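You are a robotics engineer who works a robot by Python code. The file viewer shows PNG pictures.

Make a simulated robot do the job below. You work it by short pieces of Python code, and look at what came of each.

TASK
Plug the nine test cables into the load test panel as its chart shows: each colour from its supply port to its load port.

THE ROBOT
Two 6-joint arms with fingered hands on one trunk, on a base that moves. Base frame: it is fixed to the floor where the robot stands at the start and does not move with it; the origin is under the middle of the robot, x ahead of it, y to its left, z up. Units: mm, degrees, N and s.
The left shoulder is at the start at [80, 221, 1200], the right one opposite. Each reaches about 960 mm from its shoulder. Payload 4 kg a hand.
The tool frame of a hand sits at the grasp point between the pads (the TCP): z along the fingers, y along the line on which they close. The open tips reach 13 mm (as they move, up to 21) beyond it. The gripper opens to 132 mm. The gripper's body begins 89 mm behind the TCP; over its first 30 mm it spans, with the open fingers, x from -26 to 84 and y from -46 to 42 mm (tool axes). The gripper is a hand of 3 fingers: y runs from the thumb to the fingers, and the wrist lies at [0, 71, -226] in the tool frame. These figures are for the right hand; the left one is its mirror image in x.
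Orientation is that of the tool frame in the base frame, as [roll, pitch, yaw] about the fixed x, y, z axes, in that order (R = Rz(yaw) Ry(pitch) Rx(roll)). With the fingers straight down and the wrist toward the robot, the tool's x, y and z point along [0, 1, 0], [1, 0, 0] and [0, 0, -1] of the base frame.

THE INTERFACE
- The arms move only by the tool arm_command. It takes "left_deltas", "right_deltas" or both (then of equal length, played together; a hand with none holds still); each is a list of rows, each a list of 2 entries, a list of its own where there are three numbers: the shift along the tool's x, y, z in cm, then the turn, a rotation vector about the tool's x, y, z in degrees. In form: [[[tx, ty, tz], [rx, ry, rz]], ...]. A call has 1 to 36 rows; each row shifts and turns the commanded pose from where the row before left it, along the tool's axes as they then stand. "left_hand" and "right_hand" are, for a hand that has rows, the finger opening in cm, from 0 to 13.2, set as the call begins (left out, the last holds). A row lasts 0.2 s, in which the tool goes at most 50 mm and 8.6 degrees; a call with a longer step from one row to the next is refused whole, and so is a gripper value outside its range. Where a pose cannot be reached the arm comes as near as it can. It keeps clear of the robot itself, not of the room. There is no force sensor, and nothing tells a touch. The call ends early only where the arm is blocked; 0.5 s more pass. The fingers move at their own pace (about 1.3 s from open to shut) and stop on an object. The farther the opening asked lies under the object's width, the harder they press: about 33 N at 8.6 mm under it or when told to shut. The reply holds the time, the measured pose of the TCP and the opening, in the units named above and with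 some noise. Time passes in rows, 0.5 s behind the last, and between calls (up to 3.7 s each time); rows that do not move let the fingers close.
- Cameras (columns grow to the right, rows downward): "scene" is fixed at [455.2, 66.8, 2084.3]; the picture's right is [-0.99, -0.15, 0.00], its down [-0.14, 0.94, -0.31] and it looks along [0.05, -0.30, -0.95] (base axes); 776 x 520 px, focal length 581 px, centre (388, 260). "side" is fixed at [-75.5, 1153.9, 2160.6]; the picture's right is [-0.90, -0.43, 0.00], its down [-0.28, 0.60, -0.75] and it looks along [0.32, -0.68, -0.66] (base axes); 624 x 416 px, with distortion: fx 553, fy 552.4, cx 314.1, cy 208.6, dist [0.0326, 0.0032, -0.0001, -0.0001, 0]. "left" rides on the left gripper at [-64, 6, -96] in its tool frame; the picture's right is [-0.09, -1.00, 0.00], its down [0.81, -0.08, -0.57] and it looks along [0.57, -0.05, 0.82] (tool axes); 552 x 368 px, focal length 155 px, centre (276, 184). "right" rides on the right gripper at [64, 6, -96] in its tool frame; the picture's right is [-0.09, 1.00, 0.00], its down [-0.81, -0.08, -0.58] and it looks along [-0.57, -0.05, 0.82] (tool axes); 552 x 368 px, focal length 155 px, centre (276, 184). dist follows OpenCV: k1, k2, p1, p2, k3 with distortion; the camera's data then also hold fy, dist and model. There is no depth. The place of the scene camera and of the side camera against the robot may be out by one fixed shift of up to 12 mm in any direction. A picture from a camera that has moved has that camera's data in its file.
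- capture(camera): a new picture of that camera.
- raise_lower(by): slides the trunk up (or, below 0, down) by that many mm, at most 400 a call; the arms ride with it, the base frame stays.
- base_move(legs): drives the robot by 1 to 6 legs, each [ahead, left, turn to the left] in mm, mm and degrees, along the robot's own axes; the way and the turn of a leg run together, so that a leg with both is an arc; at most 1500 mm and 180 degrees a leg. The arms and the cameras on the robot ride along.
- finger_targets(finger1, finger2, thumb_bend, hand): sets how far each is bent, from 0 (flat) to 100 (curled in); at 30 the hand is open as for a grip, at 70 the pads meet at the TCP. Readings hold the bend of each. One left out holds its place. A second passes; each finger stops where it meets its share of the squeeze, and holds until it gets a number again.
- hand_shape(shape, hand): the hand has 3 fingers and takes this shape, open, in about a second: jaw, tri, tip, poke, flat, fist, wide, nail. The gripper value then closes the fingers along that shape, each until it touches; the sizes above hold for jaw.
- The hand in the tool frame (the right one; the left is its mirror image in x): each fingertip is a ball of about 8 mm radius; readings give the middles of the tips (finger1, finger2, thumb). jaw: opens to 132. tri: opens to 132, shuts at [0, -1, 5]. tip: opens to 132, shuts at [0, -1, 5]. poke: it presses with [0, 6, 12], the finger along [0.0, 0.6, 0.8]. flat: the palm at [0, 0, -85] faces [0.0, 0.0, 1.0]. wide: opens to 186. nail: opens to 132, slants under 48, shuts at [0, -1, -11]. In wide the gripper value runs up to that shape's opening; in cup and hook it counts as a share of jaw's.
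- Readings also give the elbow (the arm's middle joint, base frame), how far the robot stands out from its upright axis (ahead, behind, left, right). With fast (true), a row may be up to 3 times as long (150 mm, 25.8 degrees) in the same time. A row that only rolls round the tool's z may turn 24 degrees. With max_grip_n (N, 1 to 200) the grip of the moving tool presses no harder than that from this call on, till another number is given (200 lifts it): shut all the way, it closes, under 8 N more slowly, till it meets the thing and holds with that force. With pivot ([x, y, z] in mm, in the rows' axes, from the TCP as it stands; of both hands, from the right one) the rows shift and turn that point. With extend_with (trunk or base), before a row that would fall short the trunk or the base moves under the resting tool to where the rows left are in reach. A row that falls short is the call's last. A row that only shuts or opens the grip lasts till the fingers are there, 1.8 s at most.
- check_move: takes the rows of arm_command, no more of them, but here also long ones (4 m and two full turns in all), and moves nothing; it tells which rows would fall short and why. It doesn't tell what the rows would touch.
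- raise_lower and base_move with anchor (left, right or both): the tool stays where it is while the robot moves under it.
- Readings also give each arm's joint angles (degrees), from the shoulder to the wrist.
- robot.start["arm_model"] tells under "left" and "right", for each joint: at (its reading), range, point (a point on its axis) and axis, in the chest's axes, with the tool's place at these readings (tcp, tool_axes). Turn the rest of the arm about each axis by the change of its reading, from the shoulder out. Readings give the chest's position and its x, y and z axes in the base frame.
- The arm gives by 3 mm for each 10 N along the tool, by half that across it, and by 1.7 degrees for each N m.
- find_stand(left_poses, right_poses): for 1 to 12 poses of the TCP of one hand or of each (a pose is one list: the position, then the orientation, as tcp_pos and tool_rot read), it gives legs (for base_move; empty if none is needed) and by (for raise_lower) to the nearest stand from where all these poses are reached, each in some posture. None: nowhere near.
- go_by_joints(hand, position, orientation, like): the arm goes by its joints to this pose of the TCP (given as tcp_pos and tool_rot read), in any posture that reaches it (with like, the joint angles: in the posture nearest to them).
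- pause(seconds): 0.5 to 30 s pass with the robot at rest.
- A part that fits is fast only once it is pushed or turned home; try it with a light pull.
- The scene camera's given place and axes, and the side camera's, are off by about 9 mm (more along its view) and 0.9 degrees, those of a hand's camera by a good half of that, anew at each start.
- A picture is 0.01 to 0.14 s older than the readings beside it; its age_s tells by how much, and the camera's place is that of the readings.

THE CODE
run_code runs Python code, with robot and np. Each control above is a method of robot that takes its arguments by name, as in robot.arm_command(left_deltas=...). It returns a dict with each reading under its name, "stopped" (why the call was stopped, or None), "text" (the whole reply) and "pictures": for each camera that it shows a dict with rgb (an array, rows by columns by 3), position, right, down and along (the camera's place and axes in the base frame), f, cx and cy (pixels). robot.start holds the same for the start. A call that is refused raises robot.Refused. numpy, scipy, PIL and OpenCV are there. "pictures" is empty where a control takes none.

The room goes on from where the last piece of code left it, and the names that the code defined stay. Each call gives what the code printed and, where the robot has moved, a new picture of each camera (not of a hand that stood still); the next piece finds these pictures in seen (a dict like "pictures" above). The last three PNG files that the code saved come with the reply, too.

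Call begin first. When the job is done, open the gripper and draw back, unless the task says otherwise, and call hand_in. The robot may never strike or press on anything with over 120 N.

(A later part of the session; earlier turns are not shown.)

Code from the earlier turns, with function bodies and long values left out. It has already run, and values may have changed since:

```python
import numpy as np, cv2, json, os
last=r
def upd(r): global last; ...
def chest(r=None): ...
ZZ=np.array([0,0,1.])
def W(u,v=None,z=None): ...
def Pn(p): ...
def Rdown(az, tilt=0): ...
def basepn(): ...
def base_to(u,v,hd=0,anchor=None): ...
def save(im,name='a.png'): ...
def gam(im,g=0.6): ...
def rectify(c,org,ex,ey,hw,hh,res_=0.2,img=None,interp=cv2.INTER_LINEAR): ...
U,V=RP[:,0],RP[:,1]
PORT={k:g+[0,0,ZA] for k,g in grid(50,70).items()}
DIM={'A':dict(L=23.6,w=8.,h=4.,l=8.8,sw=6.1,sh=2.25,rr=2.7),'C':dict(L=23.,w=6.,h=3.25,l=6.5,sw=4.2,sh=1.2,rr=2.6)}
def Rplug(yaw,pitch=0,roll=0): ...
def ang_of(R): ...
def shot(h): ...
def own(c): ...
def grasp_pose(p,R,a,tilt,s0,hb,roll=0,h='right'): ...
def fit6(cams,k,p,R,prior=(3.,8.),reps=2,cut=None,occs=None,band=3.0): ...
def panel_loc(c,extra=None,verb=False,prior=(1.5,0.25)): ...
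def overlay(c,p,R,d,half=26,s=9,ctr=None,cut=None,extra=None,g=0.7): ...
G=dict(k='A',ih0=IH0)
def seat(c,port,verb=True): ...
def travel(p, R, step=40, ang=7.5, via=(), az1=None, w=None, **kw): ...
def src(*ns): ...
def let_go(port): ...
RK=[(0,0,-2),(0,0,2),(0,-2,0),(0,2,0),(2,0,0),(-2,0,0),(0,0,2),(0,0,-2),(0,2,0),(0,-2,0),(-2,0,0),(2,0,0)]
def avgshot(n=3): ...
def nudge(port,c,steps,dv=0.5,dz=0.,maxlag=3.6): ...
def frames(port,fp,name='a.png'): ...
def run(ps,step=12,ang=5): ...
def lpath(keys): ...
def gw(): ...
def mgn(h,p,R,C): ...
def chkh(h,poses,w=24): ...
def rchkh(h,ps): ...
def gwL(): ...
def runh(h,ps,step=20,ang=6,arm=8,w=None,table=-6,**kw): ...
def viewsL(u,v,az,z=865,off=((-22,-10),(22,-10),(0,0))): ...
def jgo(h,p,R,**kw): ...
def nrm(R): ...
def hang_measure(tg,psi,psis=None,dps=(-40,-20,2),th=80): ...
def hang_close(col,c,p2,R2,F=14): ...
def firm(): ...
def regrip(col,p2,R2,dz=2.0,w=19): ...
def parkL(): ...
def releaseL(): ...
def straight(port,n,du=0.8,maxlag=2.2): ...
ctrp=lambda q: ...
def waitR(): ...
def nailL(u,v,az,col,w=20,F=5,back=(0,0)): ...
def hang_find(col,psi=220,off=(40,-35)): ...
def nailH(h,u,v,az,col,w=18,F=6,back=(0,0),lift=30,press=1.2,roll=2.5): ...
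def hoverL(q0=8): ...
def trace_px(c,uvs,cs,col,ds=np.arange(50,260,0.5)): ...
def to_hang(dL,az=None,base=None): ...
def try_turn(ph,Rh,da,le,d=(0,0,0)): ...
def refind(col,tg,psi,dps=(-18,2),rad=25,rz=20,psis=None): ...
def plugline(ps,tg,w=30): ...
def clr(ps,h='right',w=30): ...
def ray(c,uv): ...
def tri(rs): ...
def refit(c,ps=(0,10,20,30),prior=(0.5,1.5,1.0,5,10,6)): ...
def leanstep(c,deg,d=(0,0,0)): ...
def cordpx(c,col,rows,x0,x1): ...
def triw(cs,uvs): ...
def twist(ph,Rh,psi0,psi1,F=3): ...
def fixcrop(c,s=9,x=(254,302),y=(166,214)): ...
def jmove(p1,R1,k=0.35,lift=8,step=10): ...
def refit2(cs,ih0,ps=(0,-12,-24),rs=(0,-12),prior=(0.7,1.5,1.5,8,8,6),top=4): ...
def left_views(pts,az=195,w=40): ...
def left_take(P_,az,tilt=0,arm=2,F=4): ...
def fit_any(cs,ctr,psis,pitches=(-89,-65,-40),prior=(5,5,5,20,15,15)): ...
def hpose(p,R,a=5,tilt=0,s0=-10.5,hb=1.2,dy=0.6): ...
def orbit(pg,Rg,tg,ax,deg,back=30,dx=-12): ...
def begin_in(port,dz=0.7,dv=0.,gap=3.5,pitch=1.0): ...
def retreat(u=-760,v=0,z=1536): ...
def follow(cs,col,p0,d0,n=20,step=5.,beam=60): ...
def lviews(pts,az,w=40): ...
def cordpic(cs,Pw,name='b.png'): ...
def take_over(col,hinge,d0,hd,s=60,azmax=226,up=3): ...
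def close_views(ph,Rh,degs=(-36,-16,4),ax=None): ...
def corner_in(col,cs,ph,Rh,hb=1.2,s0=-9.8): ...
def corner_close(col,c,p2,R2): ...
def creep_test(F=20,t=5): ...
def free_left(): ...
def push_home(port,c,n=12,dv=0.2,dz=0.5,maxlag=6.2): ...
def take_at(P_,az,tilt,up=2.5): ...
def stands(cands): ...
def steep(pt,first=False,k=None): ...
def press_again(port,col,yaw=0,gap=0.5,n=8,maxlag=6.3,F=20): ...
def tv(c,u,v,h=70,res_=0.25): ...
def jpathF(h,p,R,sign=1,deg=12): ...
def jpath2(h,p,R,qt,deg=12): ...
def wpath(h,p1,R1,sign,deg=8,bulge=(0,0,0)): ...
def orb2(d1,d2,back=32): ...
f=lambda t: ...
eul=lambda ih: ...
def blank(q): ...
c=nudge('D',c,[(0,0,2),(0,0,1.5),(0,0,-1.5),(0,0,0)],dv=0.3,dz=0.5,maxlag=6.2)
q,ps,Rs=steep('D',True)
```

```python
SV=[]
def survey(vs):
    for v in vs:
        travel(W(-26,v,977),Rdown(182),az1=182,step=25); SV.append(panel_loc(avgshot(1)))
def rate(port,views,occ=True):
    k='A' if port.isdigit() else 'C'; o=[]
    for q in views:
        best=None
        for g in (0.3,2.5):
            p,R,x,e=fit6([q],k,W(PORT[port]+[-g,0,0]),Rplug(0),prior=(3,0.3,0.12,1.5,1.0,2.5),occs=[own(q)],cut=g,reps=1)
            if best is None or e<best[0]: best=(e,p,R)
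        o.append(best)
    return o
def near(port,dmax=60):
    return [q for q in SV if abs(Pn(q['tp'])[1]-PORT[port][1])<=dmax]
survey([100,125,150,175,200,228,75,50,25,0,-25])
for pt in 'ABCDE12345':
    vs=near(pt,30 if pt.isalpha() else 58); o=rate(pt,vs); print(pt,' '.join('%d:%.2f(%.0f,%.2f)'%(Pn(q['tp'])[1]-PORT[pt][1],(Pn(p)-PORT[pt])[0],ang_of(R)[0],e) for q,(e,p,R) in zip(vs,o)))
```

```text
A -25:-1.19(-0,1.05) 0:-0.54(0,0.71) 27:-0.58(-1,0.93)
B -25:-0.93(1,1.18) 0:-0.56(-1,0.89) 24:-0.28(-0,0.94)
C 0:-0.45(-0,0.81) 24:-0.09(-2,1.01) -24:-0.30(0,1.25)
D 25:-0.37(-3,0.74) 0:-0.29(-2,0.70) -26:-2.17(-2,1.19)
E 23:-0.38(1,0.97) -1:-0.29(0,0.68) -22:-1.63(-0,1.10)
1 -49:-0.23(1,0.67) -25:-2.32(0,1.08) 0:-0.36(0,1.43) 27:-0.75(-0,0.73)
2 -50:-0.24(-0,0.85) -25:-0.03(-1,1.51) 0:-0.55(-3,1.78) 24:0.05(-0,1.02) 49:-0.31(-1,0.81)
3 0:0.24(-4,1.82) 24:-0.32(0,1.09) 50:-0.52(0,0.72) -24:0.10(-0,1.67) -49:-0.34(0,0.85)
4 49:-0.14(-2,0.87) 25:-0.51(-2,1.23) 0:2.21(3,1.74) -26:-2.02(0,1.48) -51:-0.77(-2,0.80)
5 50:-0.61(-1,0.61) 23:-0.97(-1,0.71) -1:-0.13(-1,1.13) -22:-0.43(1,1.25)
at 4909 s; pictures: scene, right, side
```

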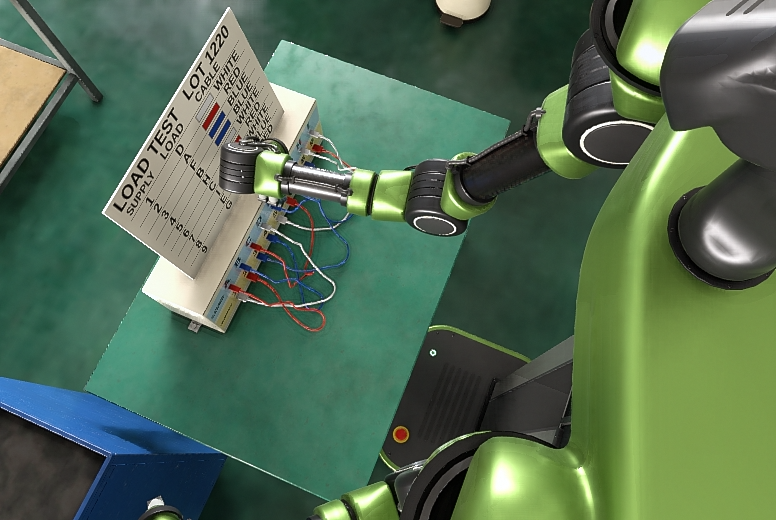

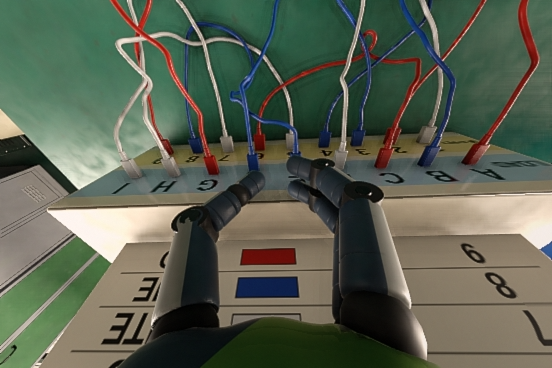

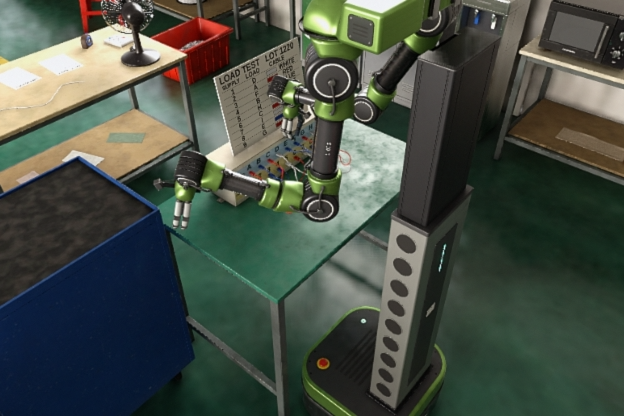

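```python
run(lpath([(-100,0,1000,185,8)]),step=25,ang=7); base_to(-606,20); print(basepn())
survey([-50,-75,-100,-125,-150,-175,-200,-228,-250])
for pt in 'FGHI56789':
    vs=near(pt,30 if pt.isalpha() else 58); o=rate(pt,vs); print(pt,' '.join('%d:%.2f(%.0f,%.2f)'%(Pn(q['tp'])[1]-PORT[pt][1],(Pn(p)-PORT[pt])[0],ang_of(R)[0],e) for q,(e,p,R) in zip(vs,o)))
```

```text
(array([-605.44,   22.66]), np.float64(-0.2907363450405107))
F 27:-0.49(-1,1.02) -4:-0.53(-1,0.78) -22:-0.55(-1,1.10)
G 27:-2.28(-2,0.90) 0:-0.22(-0,0.67) -24:-0.29(-1,0.82)
H 25:-0.29(-2,0.69) 1:-0.51(-1,0.60) -24:0.65(-1,1.00)
I 25:-0.84(-3,0.69) 0:-1.03(-0,0.65) -29:-0.80(-0,0.88)
5 50:-0.61(-1,0.61) 23:-0.97(-1,0.71) -1:-0.13(-1,1.13) -22:-0.43(1,1.25) -54:-0.58(-1,0.70)
6 48:-0.30(-4,0.77) 27:-0.49(-4,0.99) -4:1.32(4,1.89) -22:-0.67(-3,1.56) -49:-0.61(-3,0.88)
7 45:-0.35(-1,0.66) 27:-0.98(-1,0.74) 0:-0.42(-1,1.29) -24:-0.35(-1,1.02) -48:-1.03(-1,0.65)
8 50:-0.43(-1,0.76) 25:-0.87(-2,1.06) 1:-0.14(-2,1.61) -24:0.13(-1,1.65) -49:-0.58(1,0.74)
9 51:-0.25(1,0.74) 25:-0.24(1,1.16) 0:1.84(4,1.68) -29:-0.84(-2,1.24) -49:-0.56(1,0.73)
at 4922 s; pictures: scene, right, left, side
```

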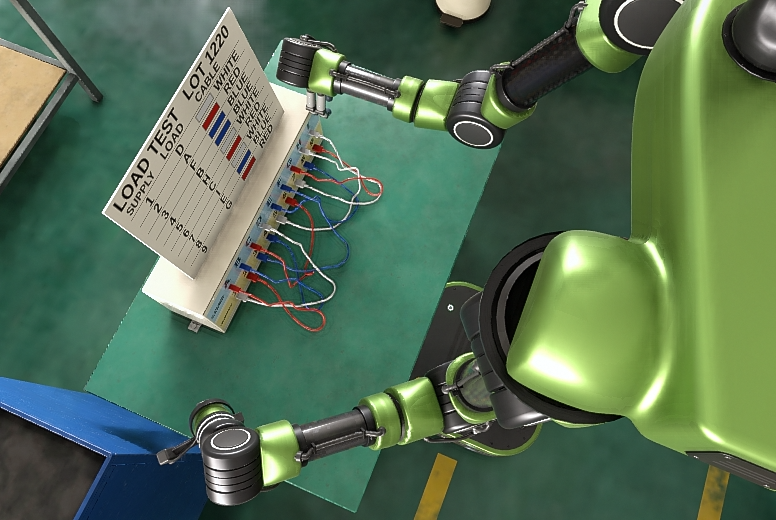

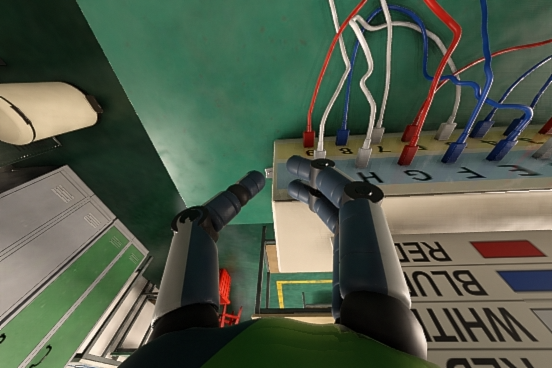

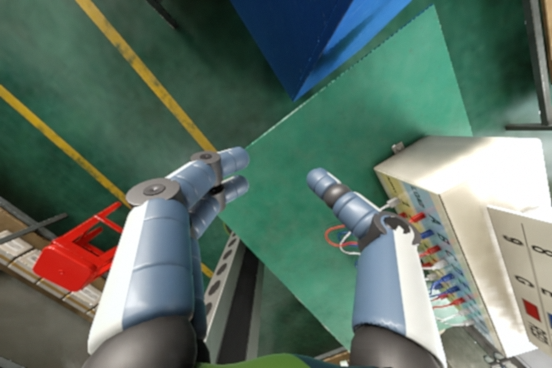

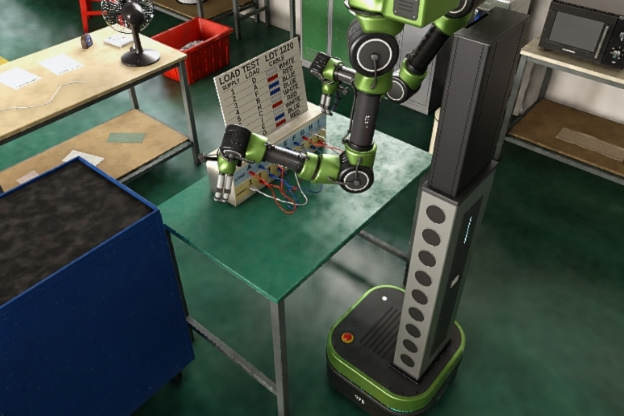

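```python
def crop(q,pt,s=7,half=17):
    k='A' if pt.isdigit() else 'C'; im=overlay(q,W(PORT[pt]),Rplug(0),None,half=half,s=s); im=np.ascontiguousarray(im); cv2.putText(im,pt,(4,18),0,0.6,(255,255,0),2); return im
def pickv(pt,dv): return min(SV,key=lambda q:abs(Pn(q['tp'])[1]-PORT[pt][1]-dv))
r1=np.hstack([crop(pickv(pt,0),pt,5) for pt in 'ABCDEFGHI']); r2=np.hstack([crop(pickv(pt,50 if pt!='1' else 28),pt,5) for pt in '123456789']); r3=np.hstack([crop(pickv(pt,-50),pt,5) for pt in '123456789'])
save(np.vstack([r1,r2,r3]),'a.png'); print(r1.shape)
```

```text
(170, 1530, 3)
at 4922 s; pictures: a.png
```

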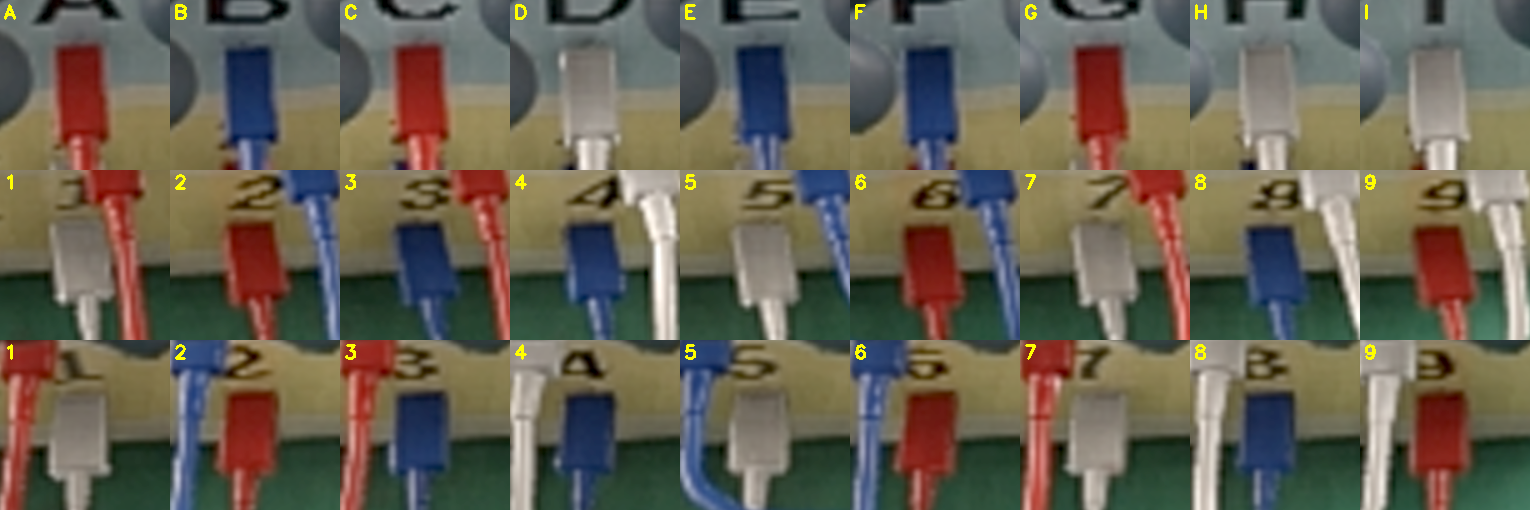

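```python
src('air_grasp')
pg,Rg=grasp_pose(W(PORT['I']+[-0.9,0,0]),Rplug(0),10,3,-16.5,1.0,0); print(f(mgn('right',pg,Rg,chest())),last['right_shape'],gw())
c=press_again('I','w',0,0.9); print(let_go('I')); q,ps,Rs=steep('I',True); save(np.hstack([overlay(q,ps,Rs,DIM['C'],half=25,s=10,cut=0.3)]),'b.png')
```

```text
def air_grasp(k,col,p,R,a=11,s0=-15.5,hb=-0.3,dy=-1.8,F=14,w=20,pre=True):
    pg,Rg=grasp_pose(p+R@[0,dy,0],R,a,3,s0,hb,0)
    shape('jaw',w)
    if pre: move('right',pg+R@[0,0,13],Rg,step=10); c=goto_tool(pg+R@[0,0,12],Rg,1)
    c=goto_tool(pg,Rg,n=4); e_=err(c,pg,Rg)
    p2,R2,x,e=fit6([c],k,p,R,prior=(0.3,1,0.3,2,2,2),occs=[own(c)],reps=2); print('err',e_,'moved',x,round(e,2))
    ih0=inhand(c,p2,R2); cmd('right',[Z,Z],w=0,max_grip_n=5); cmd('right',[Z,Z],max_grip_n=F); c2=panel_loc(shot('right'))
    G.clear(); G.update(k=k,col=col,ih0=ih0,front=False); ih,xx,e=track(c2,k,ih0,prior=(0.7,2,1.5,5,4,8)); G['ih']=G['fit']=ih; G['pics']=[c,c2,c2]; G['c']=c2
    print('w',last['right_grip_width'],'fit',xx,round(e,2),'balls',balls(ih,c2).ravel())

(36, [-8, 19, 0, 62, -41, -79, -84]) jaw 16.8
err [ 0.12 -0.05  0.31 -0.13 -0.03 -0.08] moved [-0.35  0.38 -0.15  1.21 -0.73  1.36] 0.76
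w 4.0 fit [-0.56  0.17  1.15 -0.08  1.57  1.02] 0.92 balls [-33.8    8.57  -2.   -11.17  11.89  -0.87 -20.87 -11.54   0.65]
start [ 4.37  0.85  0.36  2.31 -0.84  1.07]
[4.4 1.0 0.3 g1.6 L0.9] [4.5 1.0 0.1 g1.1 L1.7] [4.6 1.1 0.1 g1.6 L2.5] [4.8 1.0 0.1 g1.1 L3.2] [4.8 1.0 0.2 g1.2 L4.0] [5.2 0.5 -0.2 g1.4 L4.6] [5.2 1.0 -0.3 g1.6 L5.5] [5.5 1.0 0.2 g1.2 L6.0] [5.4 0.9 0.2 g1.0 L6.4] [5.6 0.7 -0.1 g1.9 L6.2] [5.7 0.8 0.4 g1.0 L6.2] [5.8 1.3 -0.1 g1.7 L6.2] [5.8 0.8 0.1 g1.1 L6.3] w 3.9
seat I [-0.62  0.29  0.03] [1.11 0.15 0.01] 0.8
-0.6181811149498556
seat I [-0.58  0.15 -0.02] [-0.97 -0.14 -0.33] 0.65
at 4945 s; pictures: scene, right, side, a.png, b.png
```

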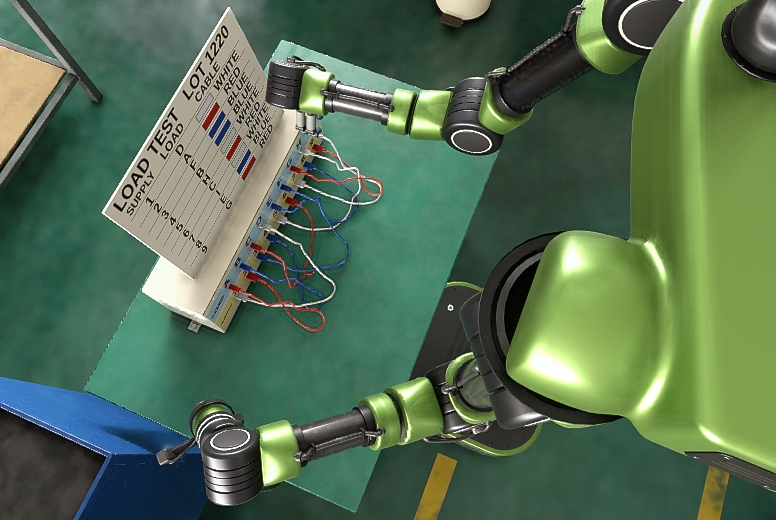

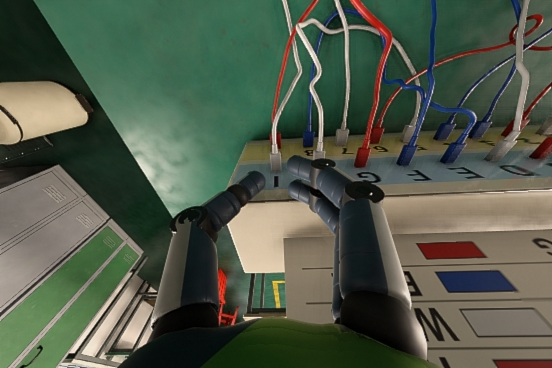

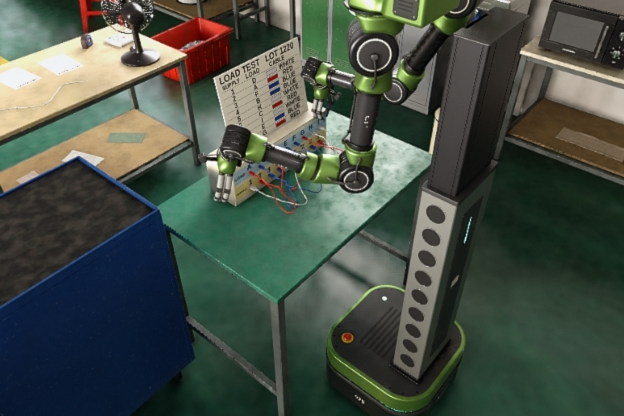

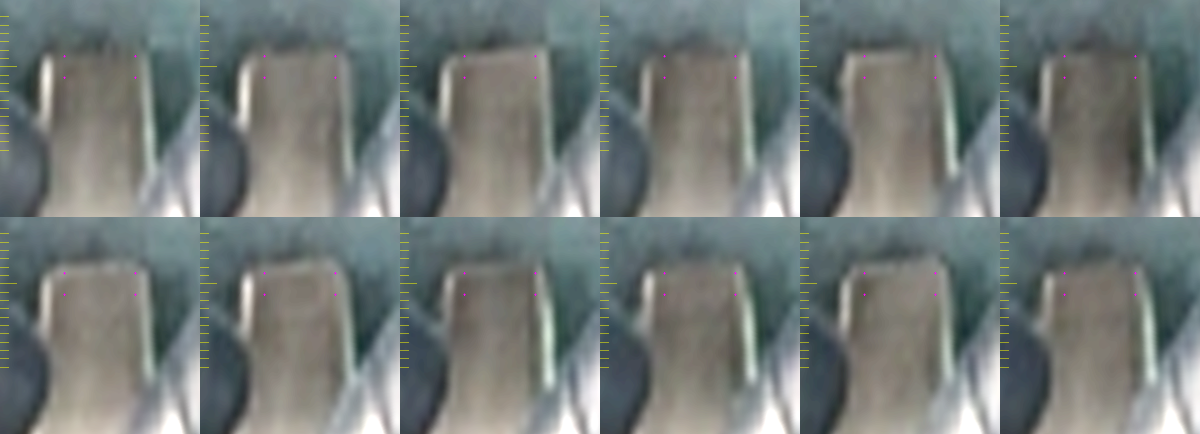

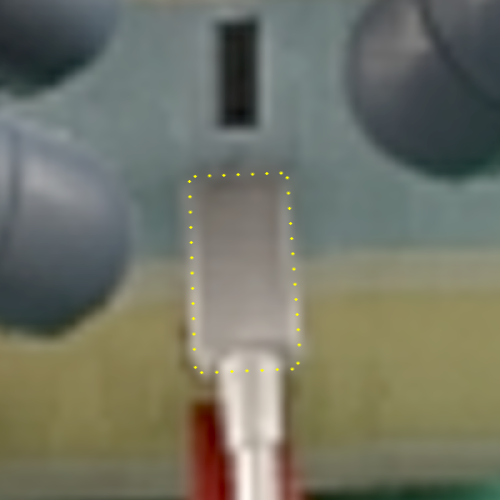

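```python
def gapm(pt,n=3):
    q,ps,Rs=steep(pt,True); o=[(Pn(ps)-PORT[pt])[0]]
    for dv in (3,-3):
        travel(W(PORT[pt]+[-26,dv,62]),Rdown(182),az1=182,step=20); q=panel_loc(shot('right')); o.append((Pn(seat(q,pt,verb=False)[0])-PORT[pt])[0])
    print(pt,'gap',np.round(o,2),'mean %.2f'%np.mean(o)); return np.mean(o)
gapm('I'); c=press_again('I','w',0,0.5,n=12,maxlag=7.0,F=22); let_go('I'); gapm('I')
gapm('H'); c=press_again('H','w',0,0.5,n=12,maxlag=7.0,F=22); let_go('H'); gapm('H')
```

```text
seat I [-0.33  0.4   0.02] [0.47 0.15 0.34] 0.66
I gap [-0.33 -0.58 -0.6 ] mean -0.50
err [-0.19  0.28  0.02  0.27 -0.21  0.18] moved [-0.11  0.47 -0.08 -0.43 -0.66  1.37] 0.75
w 7.9 fit [ 0.27  0.05  0.4   0.81  0.71 -0.21] 0.93 balls [-35.85   7.73  -0.59 -13.15  11.56   1.49 -21.83 -11.57   2.96]
start [ 5.5   0.57  0.19  1.07 -0.19  0.32]
[5.6 0.4 0.1 g0.8 L0.8] [5.7 0.4 0.1 g1.1 L1.6] [5.9 0.3 -0.1 g1.4 L2.3] [6.0 0.3 -0.3 g1.9 L3.1] [6.1 0.3 -0.2 g1.5 L3.9] [6.5 -0.1 -0.3 g1.3 L4.4] [6.4 0.3 -0.4 g1.2 L5.4] [6.6 0.3 0.4 g1.0 L6.1] [6.8 0.2 -0.4 g1.4 L6.8] [7.0 0.1 -0.1 g1.1 L6.8] [6.9 0.3 0.1 g0.9 L7.0] [7.2 1.0 -0.4 g1.0 L6.8] [7.2 0.4 -0.1 g1.5 L7.0] [7.2 0.4 -0.0 g0.5 L7.0] [7.3 0.4 0.5 g1.4 L6.9] [7.5 0.4 0.3 g1.8 L6.8] [7.4 0.4 0.1 g1.0 L7.1] w 8.0
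seat I [-0.69  0.4  -0.03] [ 1.12 -0.27 -0.47] 0.88
seat I [-0.56  0.13 -0.01] [-0.62 -0.08 -0.51] 0.68
I gap [-0.56 -0.35 -0.41] mean -0.44
seat H [-0.37 -0.01 -0.  ] [-1.77 -0.02  0.12] 0.59
H gap [-0.37 -0.06 -0.4 ] mean -0.28
err [ 0.2  -0.28  0.2   0.28 -0.16 -0.2 ] moved [-0.25  0.39 -0.16 -0.06  0.64  1.13] 0.9
w 6.0 fit [ 0.1   0.47 -0.53  3.34  7.48  2.01] 0.92 balls [-35.09   7.49  -4.14 -11.25  11.79   1.37 -21.48 -12.91   2.02]
start [ 4.95  1.66 -3.54  3.32 -8.09  3.46]
[5.0 1.7 -3.4 g1.3 L0.8] [5.1 1.7 -3.3 g0.6 L1.7] [5.2 1.6 -3.3 g0.8 L2.5] [5.4 1.6 -3.7 g1.3 L3.2] [5.5 1.4 -3.7 g1.2 L3.9] [5.6 0.9 -3.7 g1.4 L4.7] [5.7 1.3 -3.9 g1.1 L5.6] [6.0 1.5 -3.3 g1.0 L6.1] [6.0 1.5 -4.0 g1.2 L7.0] [6.2 1.6 -4.1 g1.0 L6.9] [6.2 1.6 -3.7 g0.5 L6.9] [6.2 1.9 -3.9 g0.8 L7.0] [6.3 1.5 -3.6 g0.9 L7.0] [6.1 1.6 -3.7 g1.5 L7.1] [6.3 1.4 -3.3 g1.5 L6.9] [6.5 1.2 -3.7 g0.4 L6.8] [6.5 1.6 -3.5 g0.4 L7.0] w 6.4
seat H [-0.18  0.12 -0.  ] [-0.17 -0.05  0.3 ] 0.79
seat H [0.03 0.09 0.  ] [-0.57  0.03 -0.1 ] 0.69
H gap [ 0.03 -0.25 -0.43] mean -0.22
at 5000 s; pictures: scene, right, side, a.png
```

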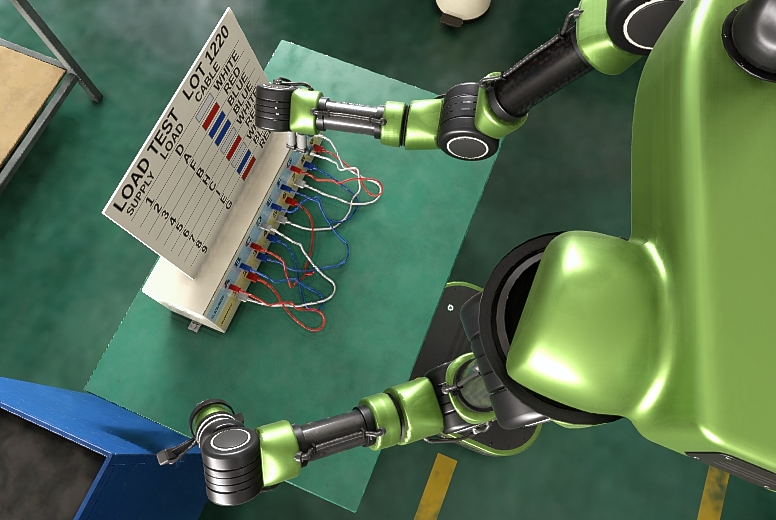

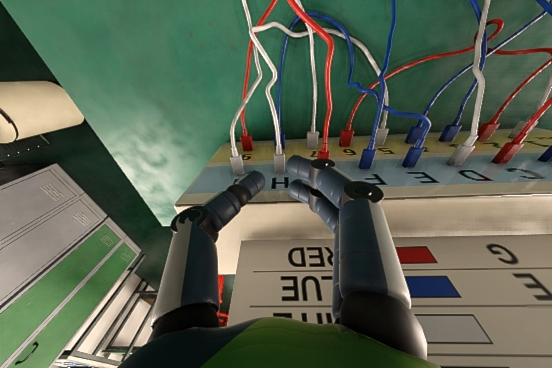

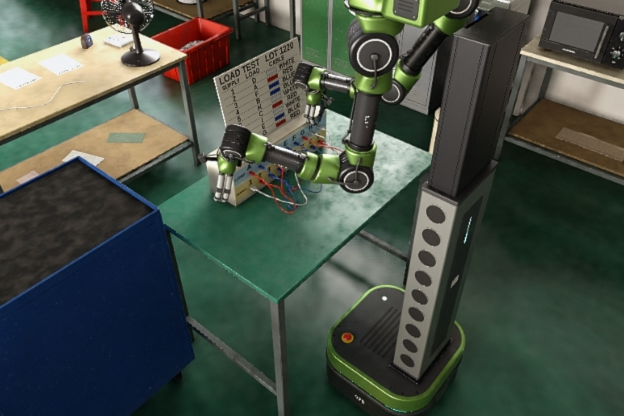

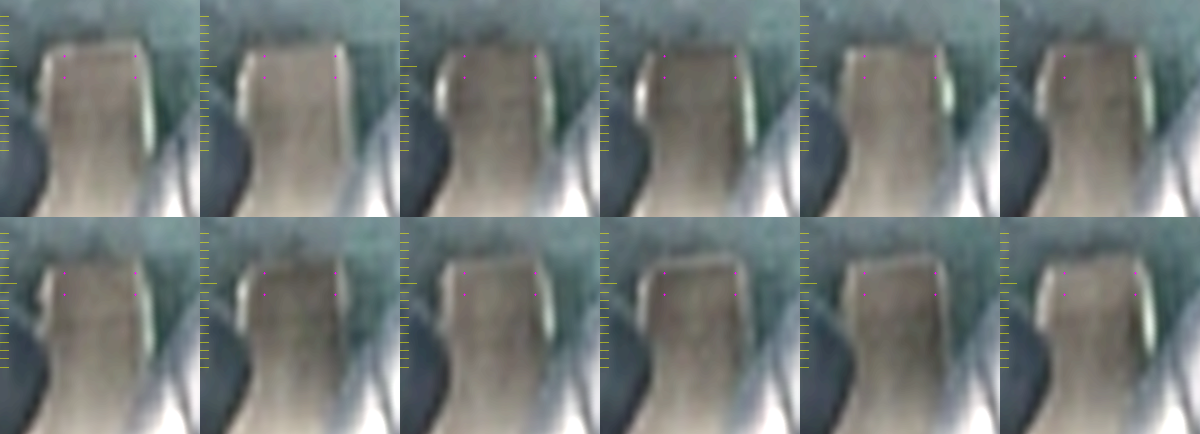

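```python
gapm('F'); c=press_again('F','b',0,0.5,n=8,maxlag=6.5,F=20); let_go('F'); gapm('F')
SV=[]; survey([-50,-10,5,45,55,-45,-95,-105,-145,-155,-195,-205,-245])
def multi(pt):
    vs=[q for q in SV if 38<=abs(Pn(q['tp'])[1]-PORT[pt][1])<=62]
    p,R,x,e=fit6(vs,'A',W(PORT[pt]+[-0.4,0,0]),Rplug(0),prior=(3,0.5,0.15,2,1.5,4),occs=[own(q) for q in vs],cut=0.4,reps=2); print(pt,len(vs),Pn(p)-PORT[pt],ang_of(R),round(e,2)); return vs,p,R
for pt in '56789':
    vs,p,R=multi(pt)
    if pt=='6': save(np.hstack([overlay(q,p,R,DIM['A'],half=20,s=8,cut=0.4) for q in vs]),'b.png')
```

```text
seat F [-0.42  0.11  0.02] [-0.96  0.06 -0.23] 0.81
F gap [-0.42 -0.35 -0.81] mean -0.53
err [ 0.28 -0.18 -0.3  -0.18 -0.3   0.22] moved [-0.02  0.38  0.01 -0.07 -0.48  0.09] 0.75
w 5.0 fit [ 0.37  0.09  0.97 -1.61  1.35  3.77] 0.81 balls [-35.86   7.65  -2.32 -11.63  11.42  -0.05 -21.68 -11.32  -0.8 ]
start [ 5.94  1.67 -0.21  3.76 -0.96 -1.66]
[6.1 1.6 -0.2 g1.0 L0.7] [6.1 1.6 -0.2 g0.9 L1.6] [6.2 1.6 -0.2 g1.0 L2.4] [6.4 1.4 -0.1 g1.0 L3.1] [6.7 1.3 -0.6 g1.1 L3.7] [6.8 0.9 -0.6 g1.0 L4.6] [7.0 1.4 -0.6 g1.2 L5.3] [7.1 1.3 -0.3 g1.0 L6.0] [7.3 1.4 -0.8 g1.0 L6.3] [7.3 1.5 -0.0 g0.8 L6.5] [7.3 1.6 -0.0 g0.9 L6.5] [7.3 2.1 0.0 g0.7 L6.6] [7.5 1.5 -0.5 g0.8 L6.4] w 5.1
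seat F [-0.28  0.09  0.02] [-0.24  0.1  -0.09] 0.89
seat F [-0.13  0.03  0.02] [-0.88  0.11 -0.19] 0.8
F gap [-0.13 -0.2  -0.26] mean -0.19
5 4 [-0.85 -0.24  0.02] [-1.15 -0.02  0.77] 0.69
6 4 [-0.66  0.13  0.12] [-2.79  1.1  -0.43] 0.84
7 4 [-1.    0.06  0.01] [-1.48 -0.08 -0.42] 0.66
8 4 [-0.68  0.14  0.09] [-0.41  0.75 -0.57] 0.79
9 3 [0.01 0.47 0.2 ] [ 1.36  1.1  -0.58] 0.83
at 5038 s; pictures: scene, right, side, a.png, b.png
```

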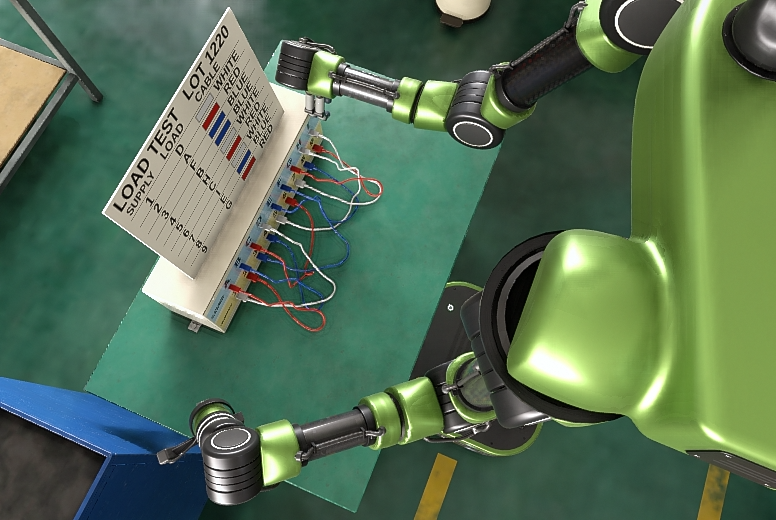

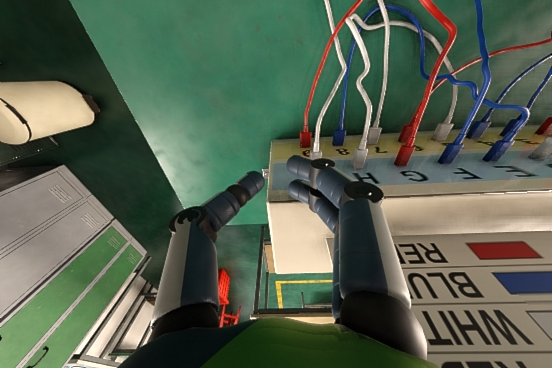

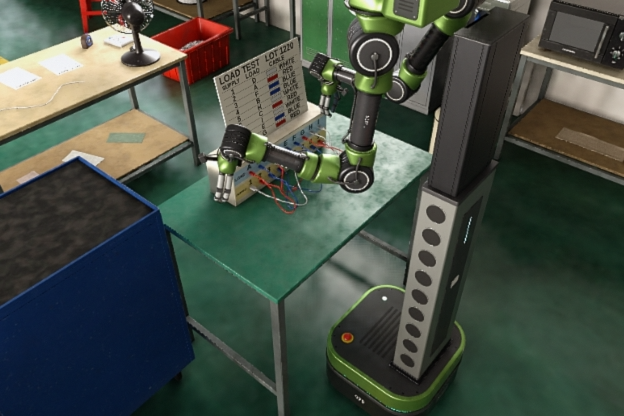

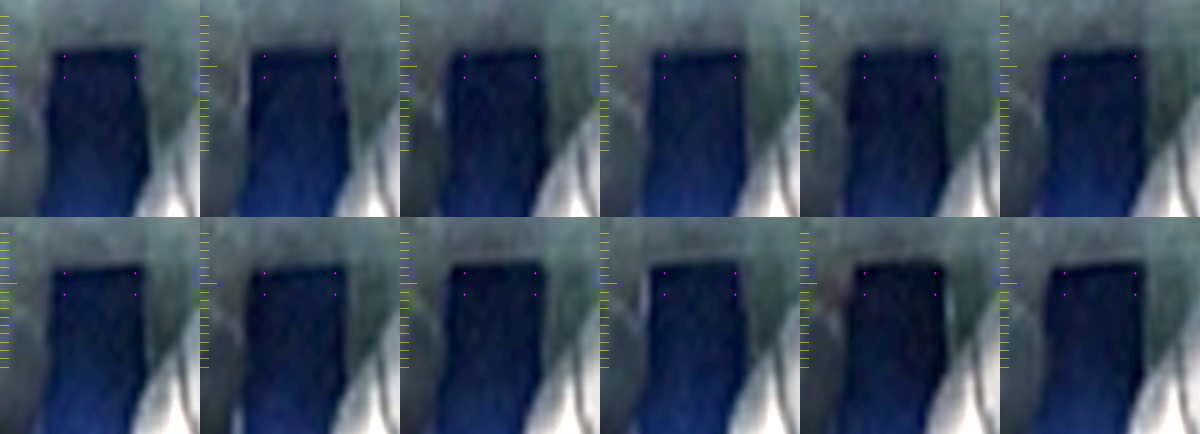

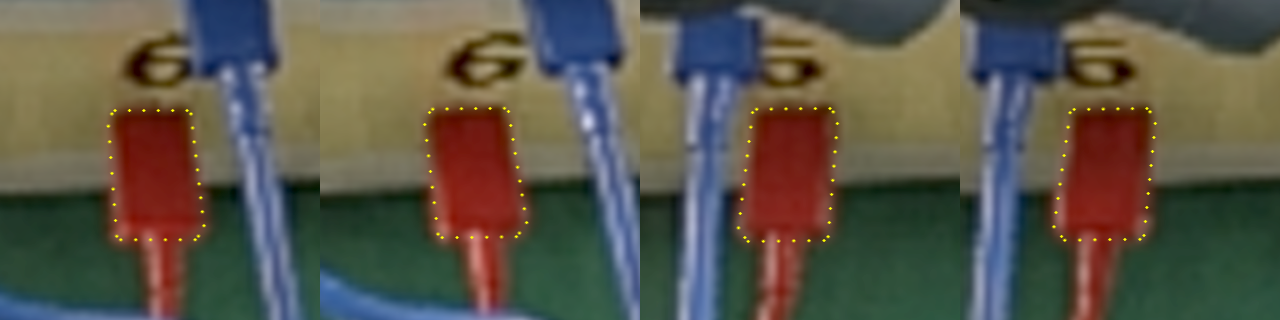

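```python
print(DIM['A']); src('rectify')
SV=[]; survey(np.arange(-255,-20,12.)); 
run(lpath([(-100,-20,1000,185,8)]),step=25,ang=7); base_to(-606,170); print(basepn())
survey(np.arange(-15,235,12.)); print(len(SV))
```

```text
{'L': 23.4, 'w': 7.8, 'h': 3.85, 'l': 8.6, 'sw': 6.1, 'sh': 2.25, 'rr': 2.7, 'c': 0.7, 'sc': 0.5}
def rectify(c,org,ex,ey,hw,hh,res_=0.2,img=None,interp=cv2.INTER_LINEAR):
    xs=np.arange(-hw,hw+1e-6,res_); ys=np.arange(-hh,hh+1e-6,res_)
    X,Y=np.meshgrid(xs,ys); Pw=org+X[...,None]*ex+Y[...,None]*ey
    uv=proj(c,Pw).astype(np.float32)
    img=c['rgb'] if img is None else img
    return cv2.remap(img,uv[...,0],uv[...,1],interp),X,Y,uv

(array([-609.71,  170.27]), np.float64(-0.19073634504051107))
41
at 5075 s; pictures: scene, right, left, side
```

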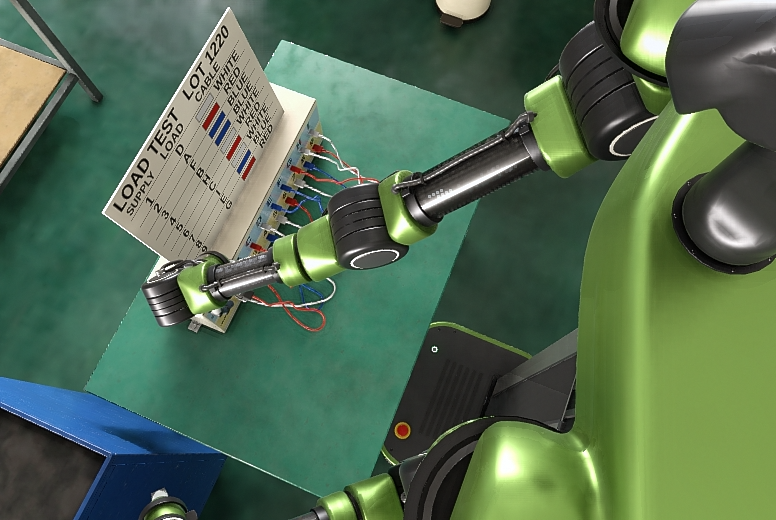

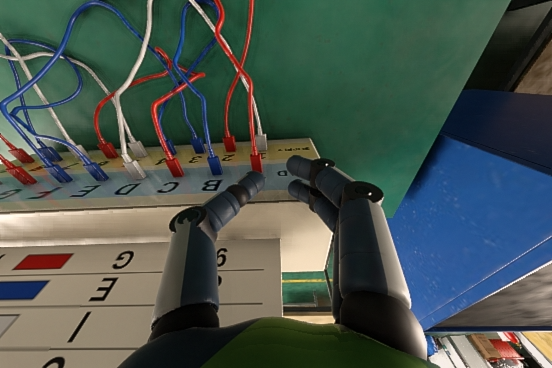

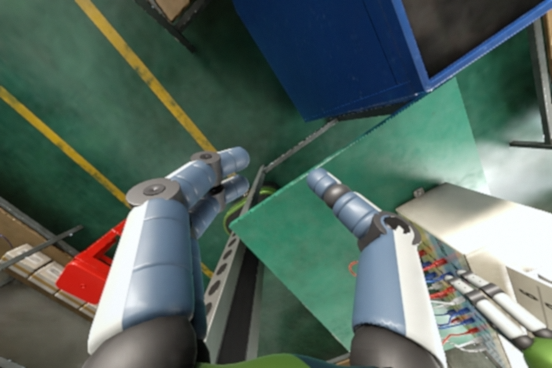

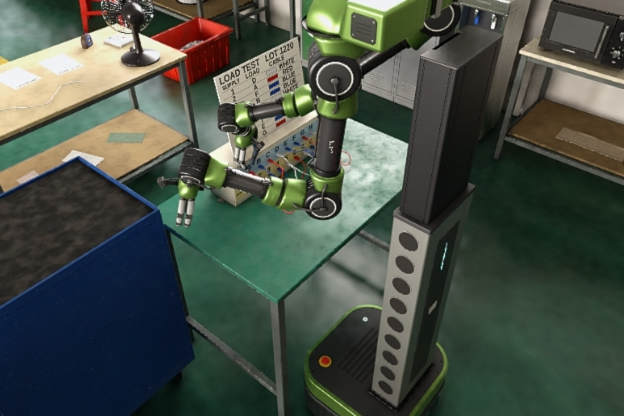

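```python
def stack(pt,lo=30,hi=75):
    k='A' if pt.isdigit() else 'C'; d=DIM[k]; org=W(PORT[pt]+[-13,0,d['h']]); vs=[q for q in SV if lo<=abs(Pn(q['position'])[1]-PORT[pt][1])<=hi]
    ims=[rectify(q,org,-V,-U,12,18,0.15,img=q['rgb'].astype(np.float32),interp=cv2.INTER_CUBIC)[0] for q in vs]; return np.median(ims,0),len(vs)
row=[]; ST={}
for pt in '123456789':
    im,n=stack(pt); ST[pt]=im; im=np.ascontiguousarray(np.clip(gam(np.clip(im,0,255).astype(np.uint8),0.8),0,255).astype(np.uint8))
    for u in (0,-23.4):
        y=int(round((5-u)/0.15)); im[y,:22]=(255,255,0); im[y,-22:]=(255,255,0)
    cv2.putText(im,pt,(4,16),0,0.55,(255,255,255),2); row.append(im)
save(np.hstack(row),'a.png')
for pt in '123456789':
    vs=[q for q in SV if 36<=abs(Pn(q['position'])[1]-PORT[pt][1])<=64]; o=rate(pt,vs); g=np.array([(Pn(p)-PORT[pt])[0] for e,p,R in o]); ee=np.array([t[0] for t in o]); print(pt,g.round(2),ee.round(2),'median %.2f'%np.median(g[ee<0.95]))
```

```text
1 [-1.15 -0.4 ] [0.71 0.68] median -0.77
2 [-0.27 -0.61 -0.61 -0.16 -0.33] [0.86 0.81 0.92 0.86 0.87] median -0.33
3 [-0.54 -0.57 -0.23 -0.68] [0.84 0.76 0.77 0.77] median -0.55
4 [-0.48 -0.42 -0.38 -1.07 -0.37] [0.73 0.75 0.95 0.76 0.83] median -0.42
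5 [-0.63 -0.27 -0.55 -0.89] [0.71 0.6  0.76 0.62] median -0.59
6 [-0.78 -0.67 -0.39 -0.29] [0.88 0.82 0.81 0.81] median -0.53
7 [-0.91 -0.21 -0.62 -0.72 -0.33] [0.68 0.66 0.69 0.67 0.69] median -0.62
8 [-0.78 -0.62 -2.19 -0.62 -0.59] [0.81 0.84 0.86 0.75 0.75] median -0.62
9 [-0.14  0.49  0.25 -0.34] [0.84 1.17 0.78 0.72] median -0.14
at 5075 s; pictures: a.png
```

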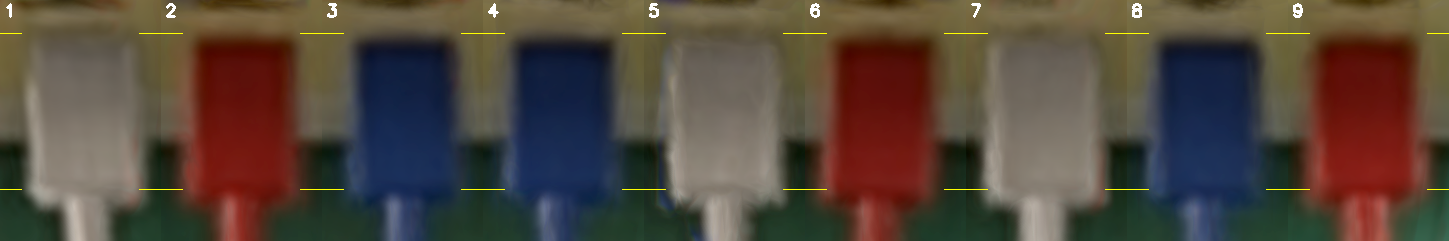

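```python
run(lpath([(-60,200,1015,185,4)]),step=25,ang=7); upd(robot.raise_lower(by=float(1553-last['chest position'][2])))
for pt,col in (('A','r'),('B','b')):
    g=gapm(pt)
    if g<-0.38: c=press_again(pt,col,0,0.5,n=8,maxlag=6.6,F=20); let_go(pt); gapm(pt)
for pt in 'CDE': gapm(pt)
```

```text
seat A [-0.53 -0.02  0.01] [-0.6   0.06  0.17] 0.77
A gap [-0.53 -0.22 -0.54] mean -0.43
err [0.08 0.16 0.56 0.12 0.16 0.11] moved [ 0.13 -0.34  0.07 -0.51 -0.19  0.31] 0.66
w 4.9 fit [ 0.19  0.17  0.24 -1.78 -1.04  2.76] 0.88 balls [-35.89   8.25  -0.97 -11.89  11.97   0.19 -21.1  -12.09   1.36]
start [ 5.98  0.49  0.26  2.99  1.2  -2.35]
[6.1 0.5 0.5 g1.1 L0.8] [6.2 0.3 0.2 g1.0 L1.6] [6.3 0.3 0.1 g1.0 L2.3] [6.6 0.2 0.2 g1.1 L3.0] [6.6 0.2 0.3 g1.2 L3.8] [6.9 -0.1 -0.5 g1.0 L4.4] [7.1 0.3 -0.3 g1.2 L5.2] [7.2 0.3 0.4 g1.0 L6.0] [7.5 0.3 -0.2 g1.1 L6.3] [7.4 0.5 0.1 g0.9 L6.7] [7.5 0.4 0.2 g0.8 L6.6] [7.5 0.7 0.4 g0.8 L6.6] [7.7 0.2 0.2 g1.0 L6.5] w 5.0
seat A [-0.19 -0.04  0.  ] [ 0.42 -0.01 -1.23] 0.89
seat A [-0.52  0.05  0.01] [-0.27  0.06 -0.02] 0.65
A gap [-0.52 -0.36 -0.49] mean -0.46
seat B [-0.48 -0.01  0.02] [-0.19  0.05 -0.3 ] 0.8
B gap [-0.48 -0.48 -0.55] mean -0.50
err [-0.96 -0.55  0.39 -0.   -0.01 -0.06] moved [ 0.12 -0.16  0.11 -1.31  0.34  0.53] 0.78
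w 4.7 fit [-0.17 -0.38 -0.17 -1.11 -1.35 -0.28] 0.76 balls [-37.14   9.02   0.65 -12.68  13.16   1.18 -22.07 -11.16   0.93]
start [ 6.36 -0.88 -0.09  0.21  1.02 -2.42]
[6.5 -0.8 -0.2 g1.5 L0.7] [6.6 -0.9 -0.2 g1.0 L1.6] [6.7 -0.9 -0.3 g1.0 L2.3] [6.9 -1.0 -0.7 g1.2 L3.0] [7.0 -1.0 -0.7 g1.3 L3.9] [7.0 -1.6 -0.6 g1.2 L4.7] [7.3 -1.1 -0.8 g1.3 L5.3] [7.4 -1.2 -0.0 g1.2 L6.2] [7.5 -1.1 -0.4 g1.0 L6.5] [7.7 -1.3 0.1 g1.1 L6.4] [7.7 -1.2 -0.1 g1.1 L6.6] [7.7 -0.7 -0.3 g1.0 L6.6] [7.8 -1.1 -0.1 g0.9 L6.6] w 4.1
seat B [-0.38 -0.06  0.05] [0.41 0.32 0.  ] 0.95
seat B [-0.47 -0.04  0.  ] [-0.7  -0.02 -0.29] 0.82
B gap [-0.47 -0.3  -0.35] mean -0.37
seat C [-0.71  0.13  0.07] [-0.84  0.29 -0.32] 0.8
C gap [-0.71 -0.4  -0.47] mean -0.53
seat D [-0.48 -0.08 -0.01] [-2.22 -0.07 -0.25] 0.69
D gap [-0.48 -0.17 -0.58] mean -0.41
seat E [-0.19  0.07 -0.  ] [ 0.36 -0.01 -0.01] 0.72
E gap [-0.19 -0.29 -0.2 ] mean -0.23
at 5141 s; pictures: scene, right, left, side, a.png
```

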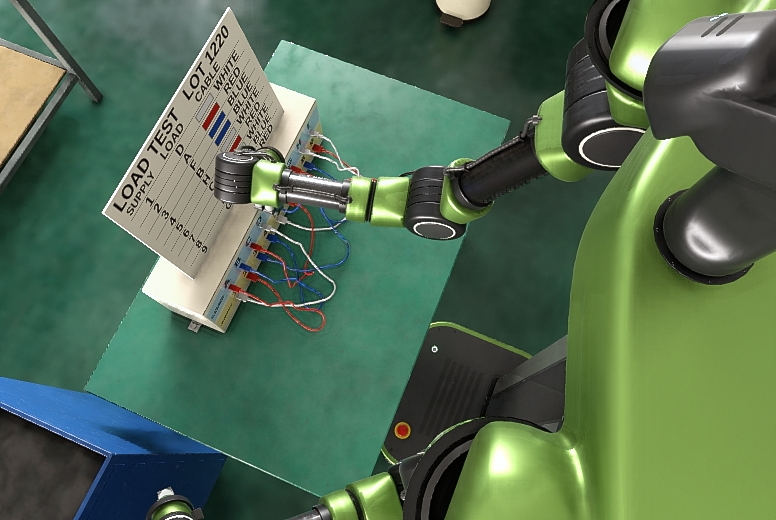

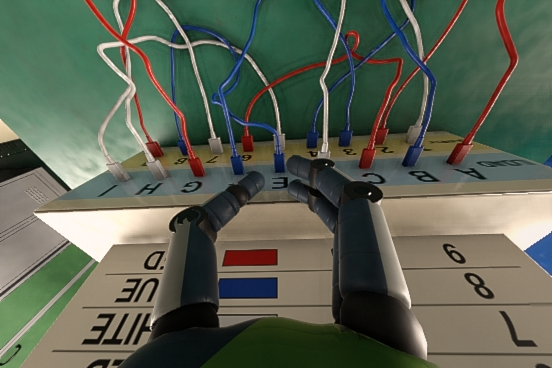

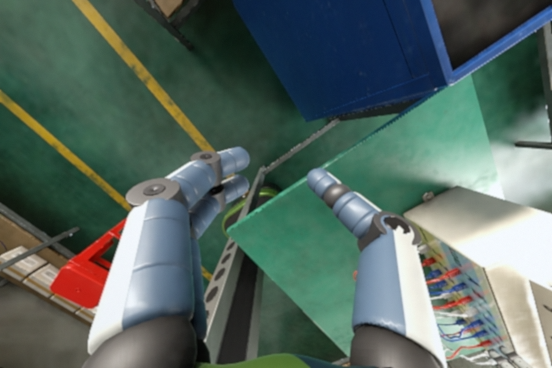

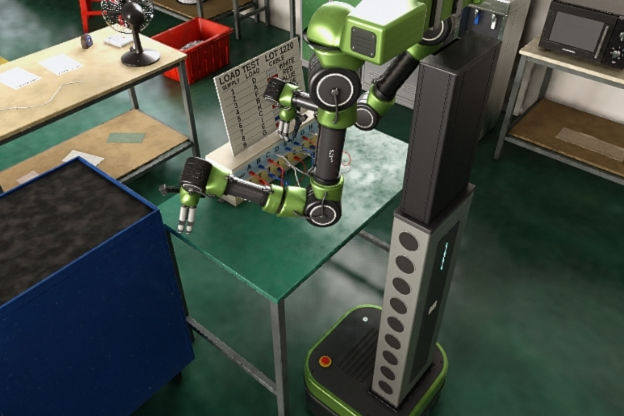

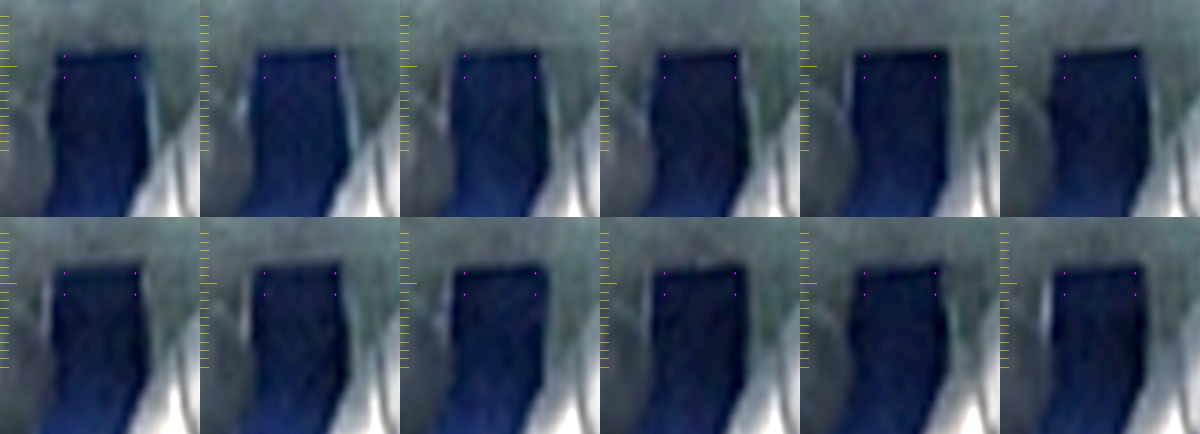

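```python
run(lpath([(-55,0,1000,185,3),(-110,0,1000,185,10)]),step=25,ang=7); top1=shot('right')
base_to(-760,170); base_to(-760,20); waitR(); upd(robot.raise_lower(by=40.))
ps,qs=wpath('right',W(-300,-10,1010),Rdown(12,70),-1); o=chkh('right',ps); t_=rchkh('right',ps); print(o,t_[:40])
if o['joint']>2 and 'every' in t_: runh('right',ps,step=25,ang=7)
cf=shot('right'); s=robot.capture(camera='scene')['pictures']['scene']
save(cv2.resize(cf['rgb'][:260,60:500],None,fx=3,fy=3,interpolation=cv2.INTER_CUBIC),'a.png')
save(cv2.resize(rectify(s,W(60,15,1090),-V,-ZZ,250,160,0.6,interp=cv2.INTER_CUBIC)[0],None,fx=1,fy=1),'b.png')
save(cv2.resize(top1['rgb'][:290],None,fx=2.4,fy=2.4,interpolation=cv2.INTER_CUBIC)[::-1,::-1],'c.png')
```

```text
R {'joint': 14, 'table': 118, 'panel': 231, 'arm': 309} [-324. -214.  938.] lowest 938.0
{'joint': 18, 'table': 152, 'panel': 282, 'arm': 294} every row is in reach
right fingertips a
at 5158 s; pictures: scene, right, left, side, a.png, b.png, c.png
```

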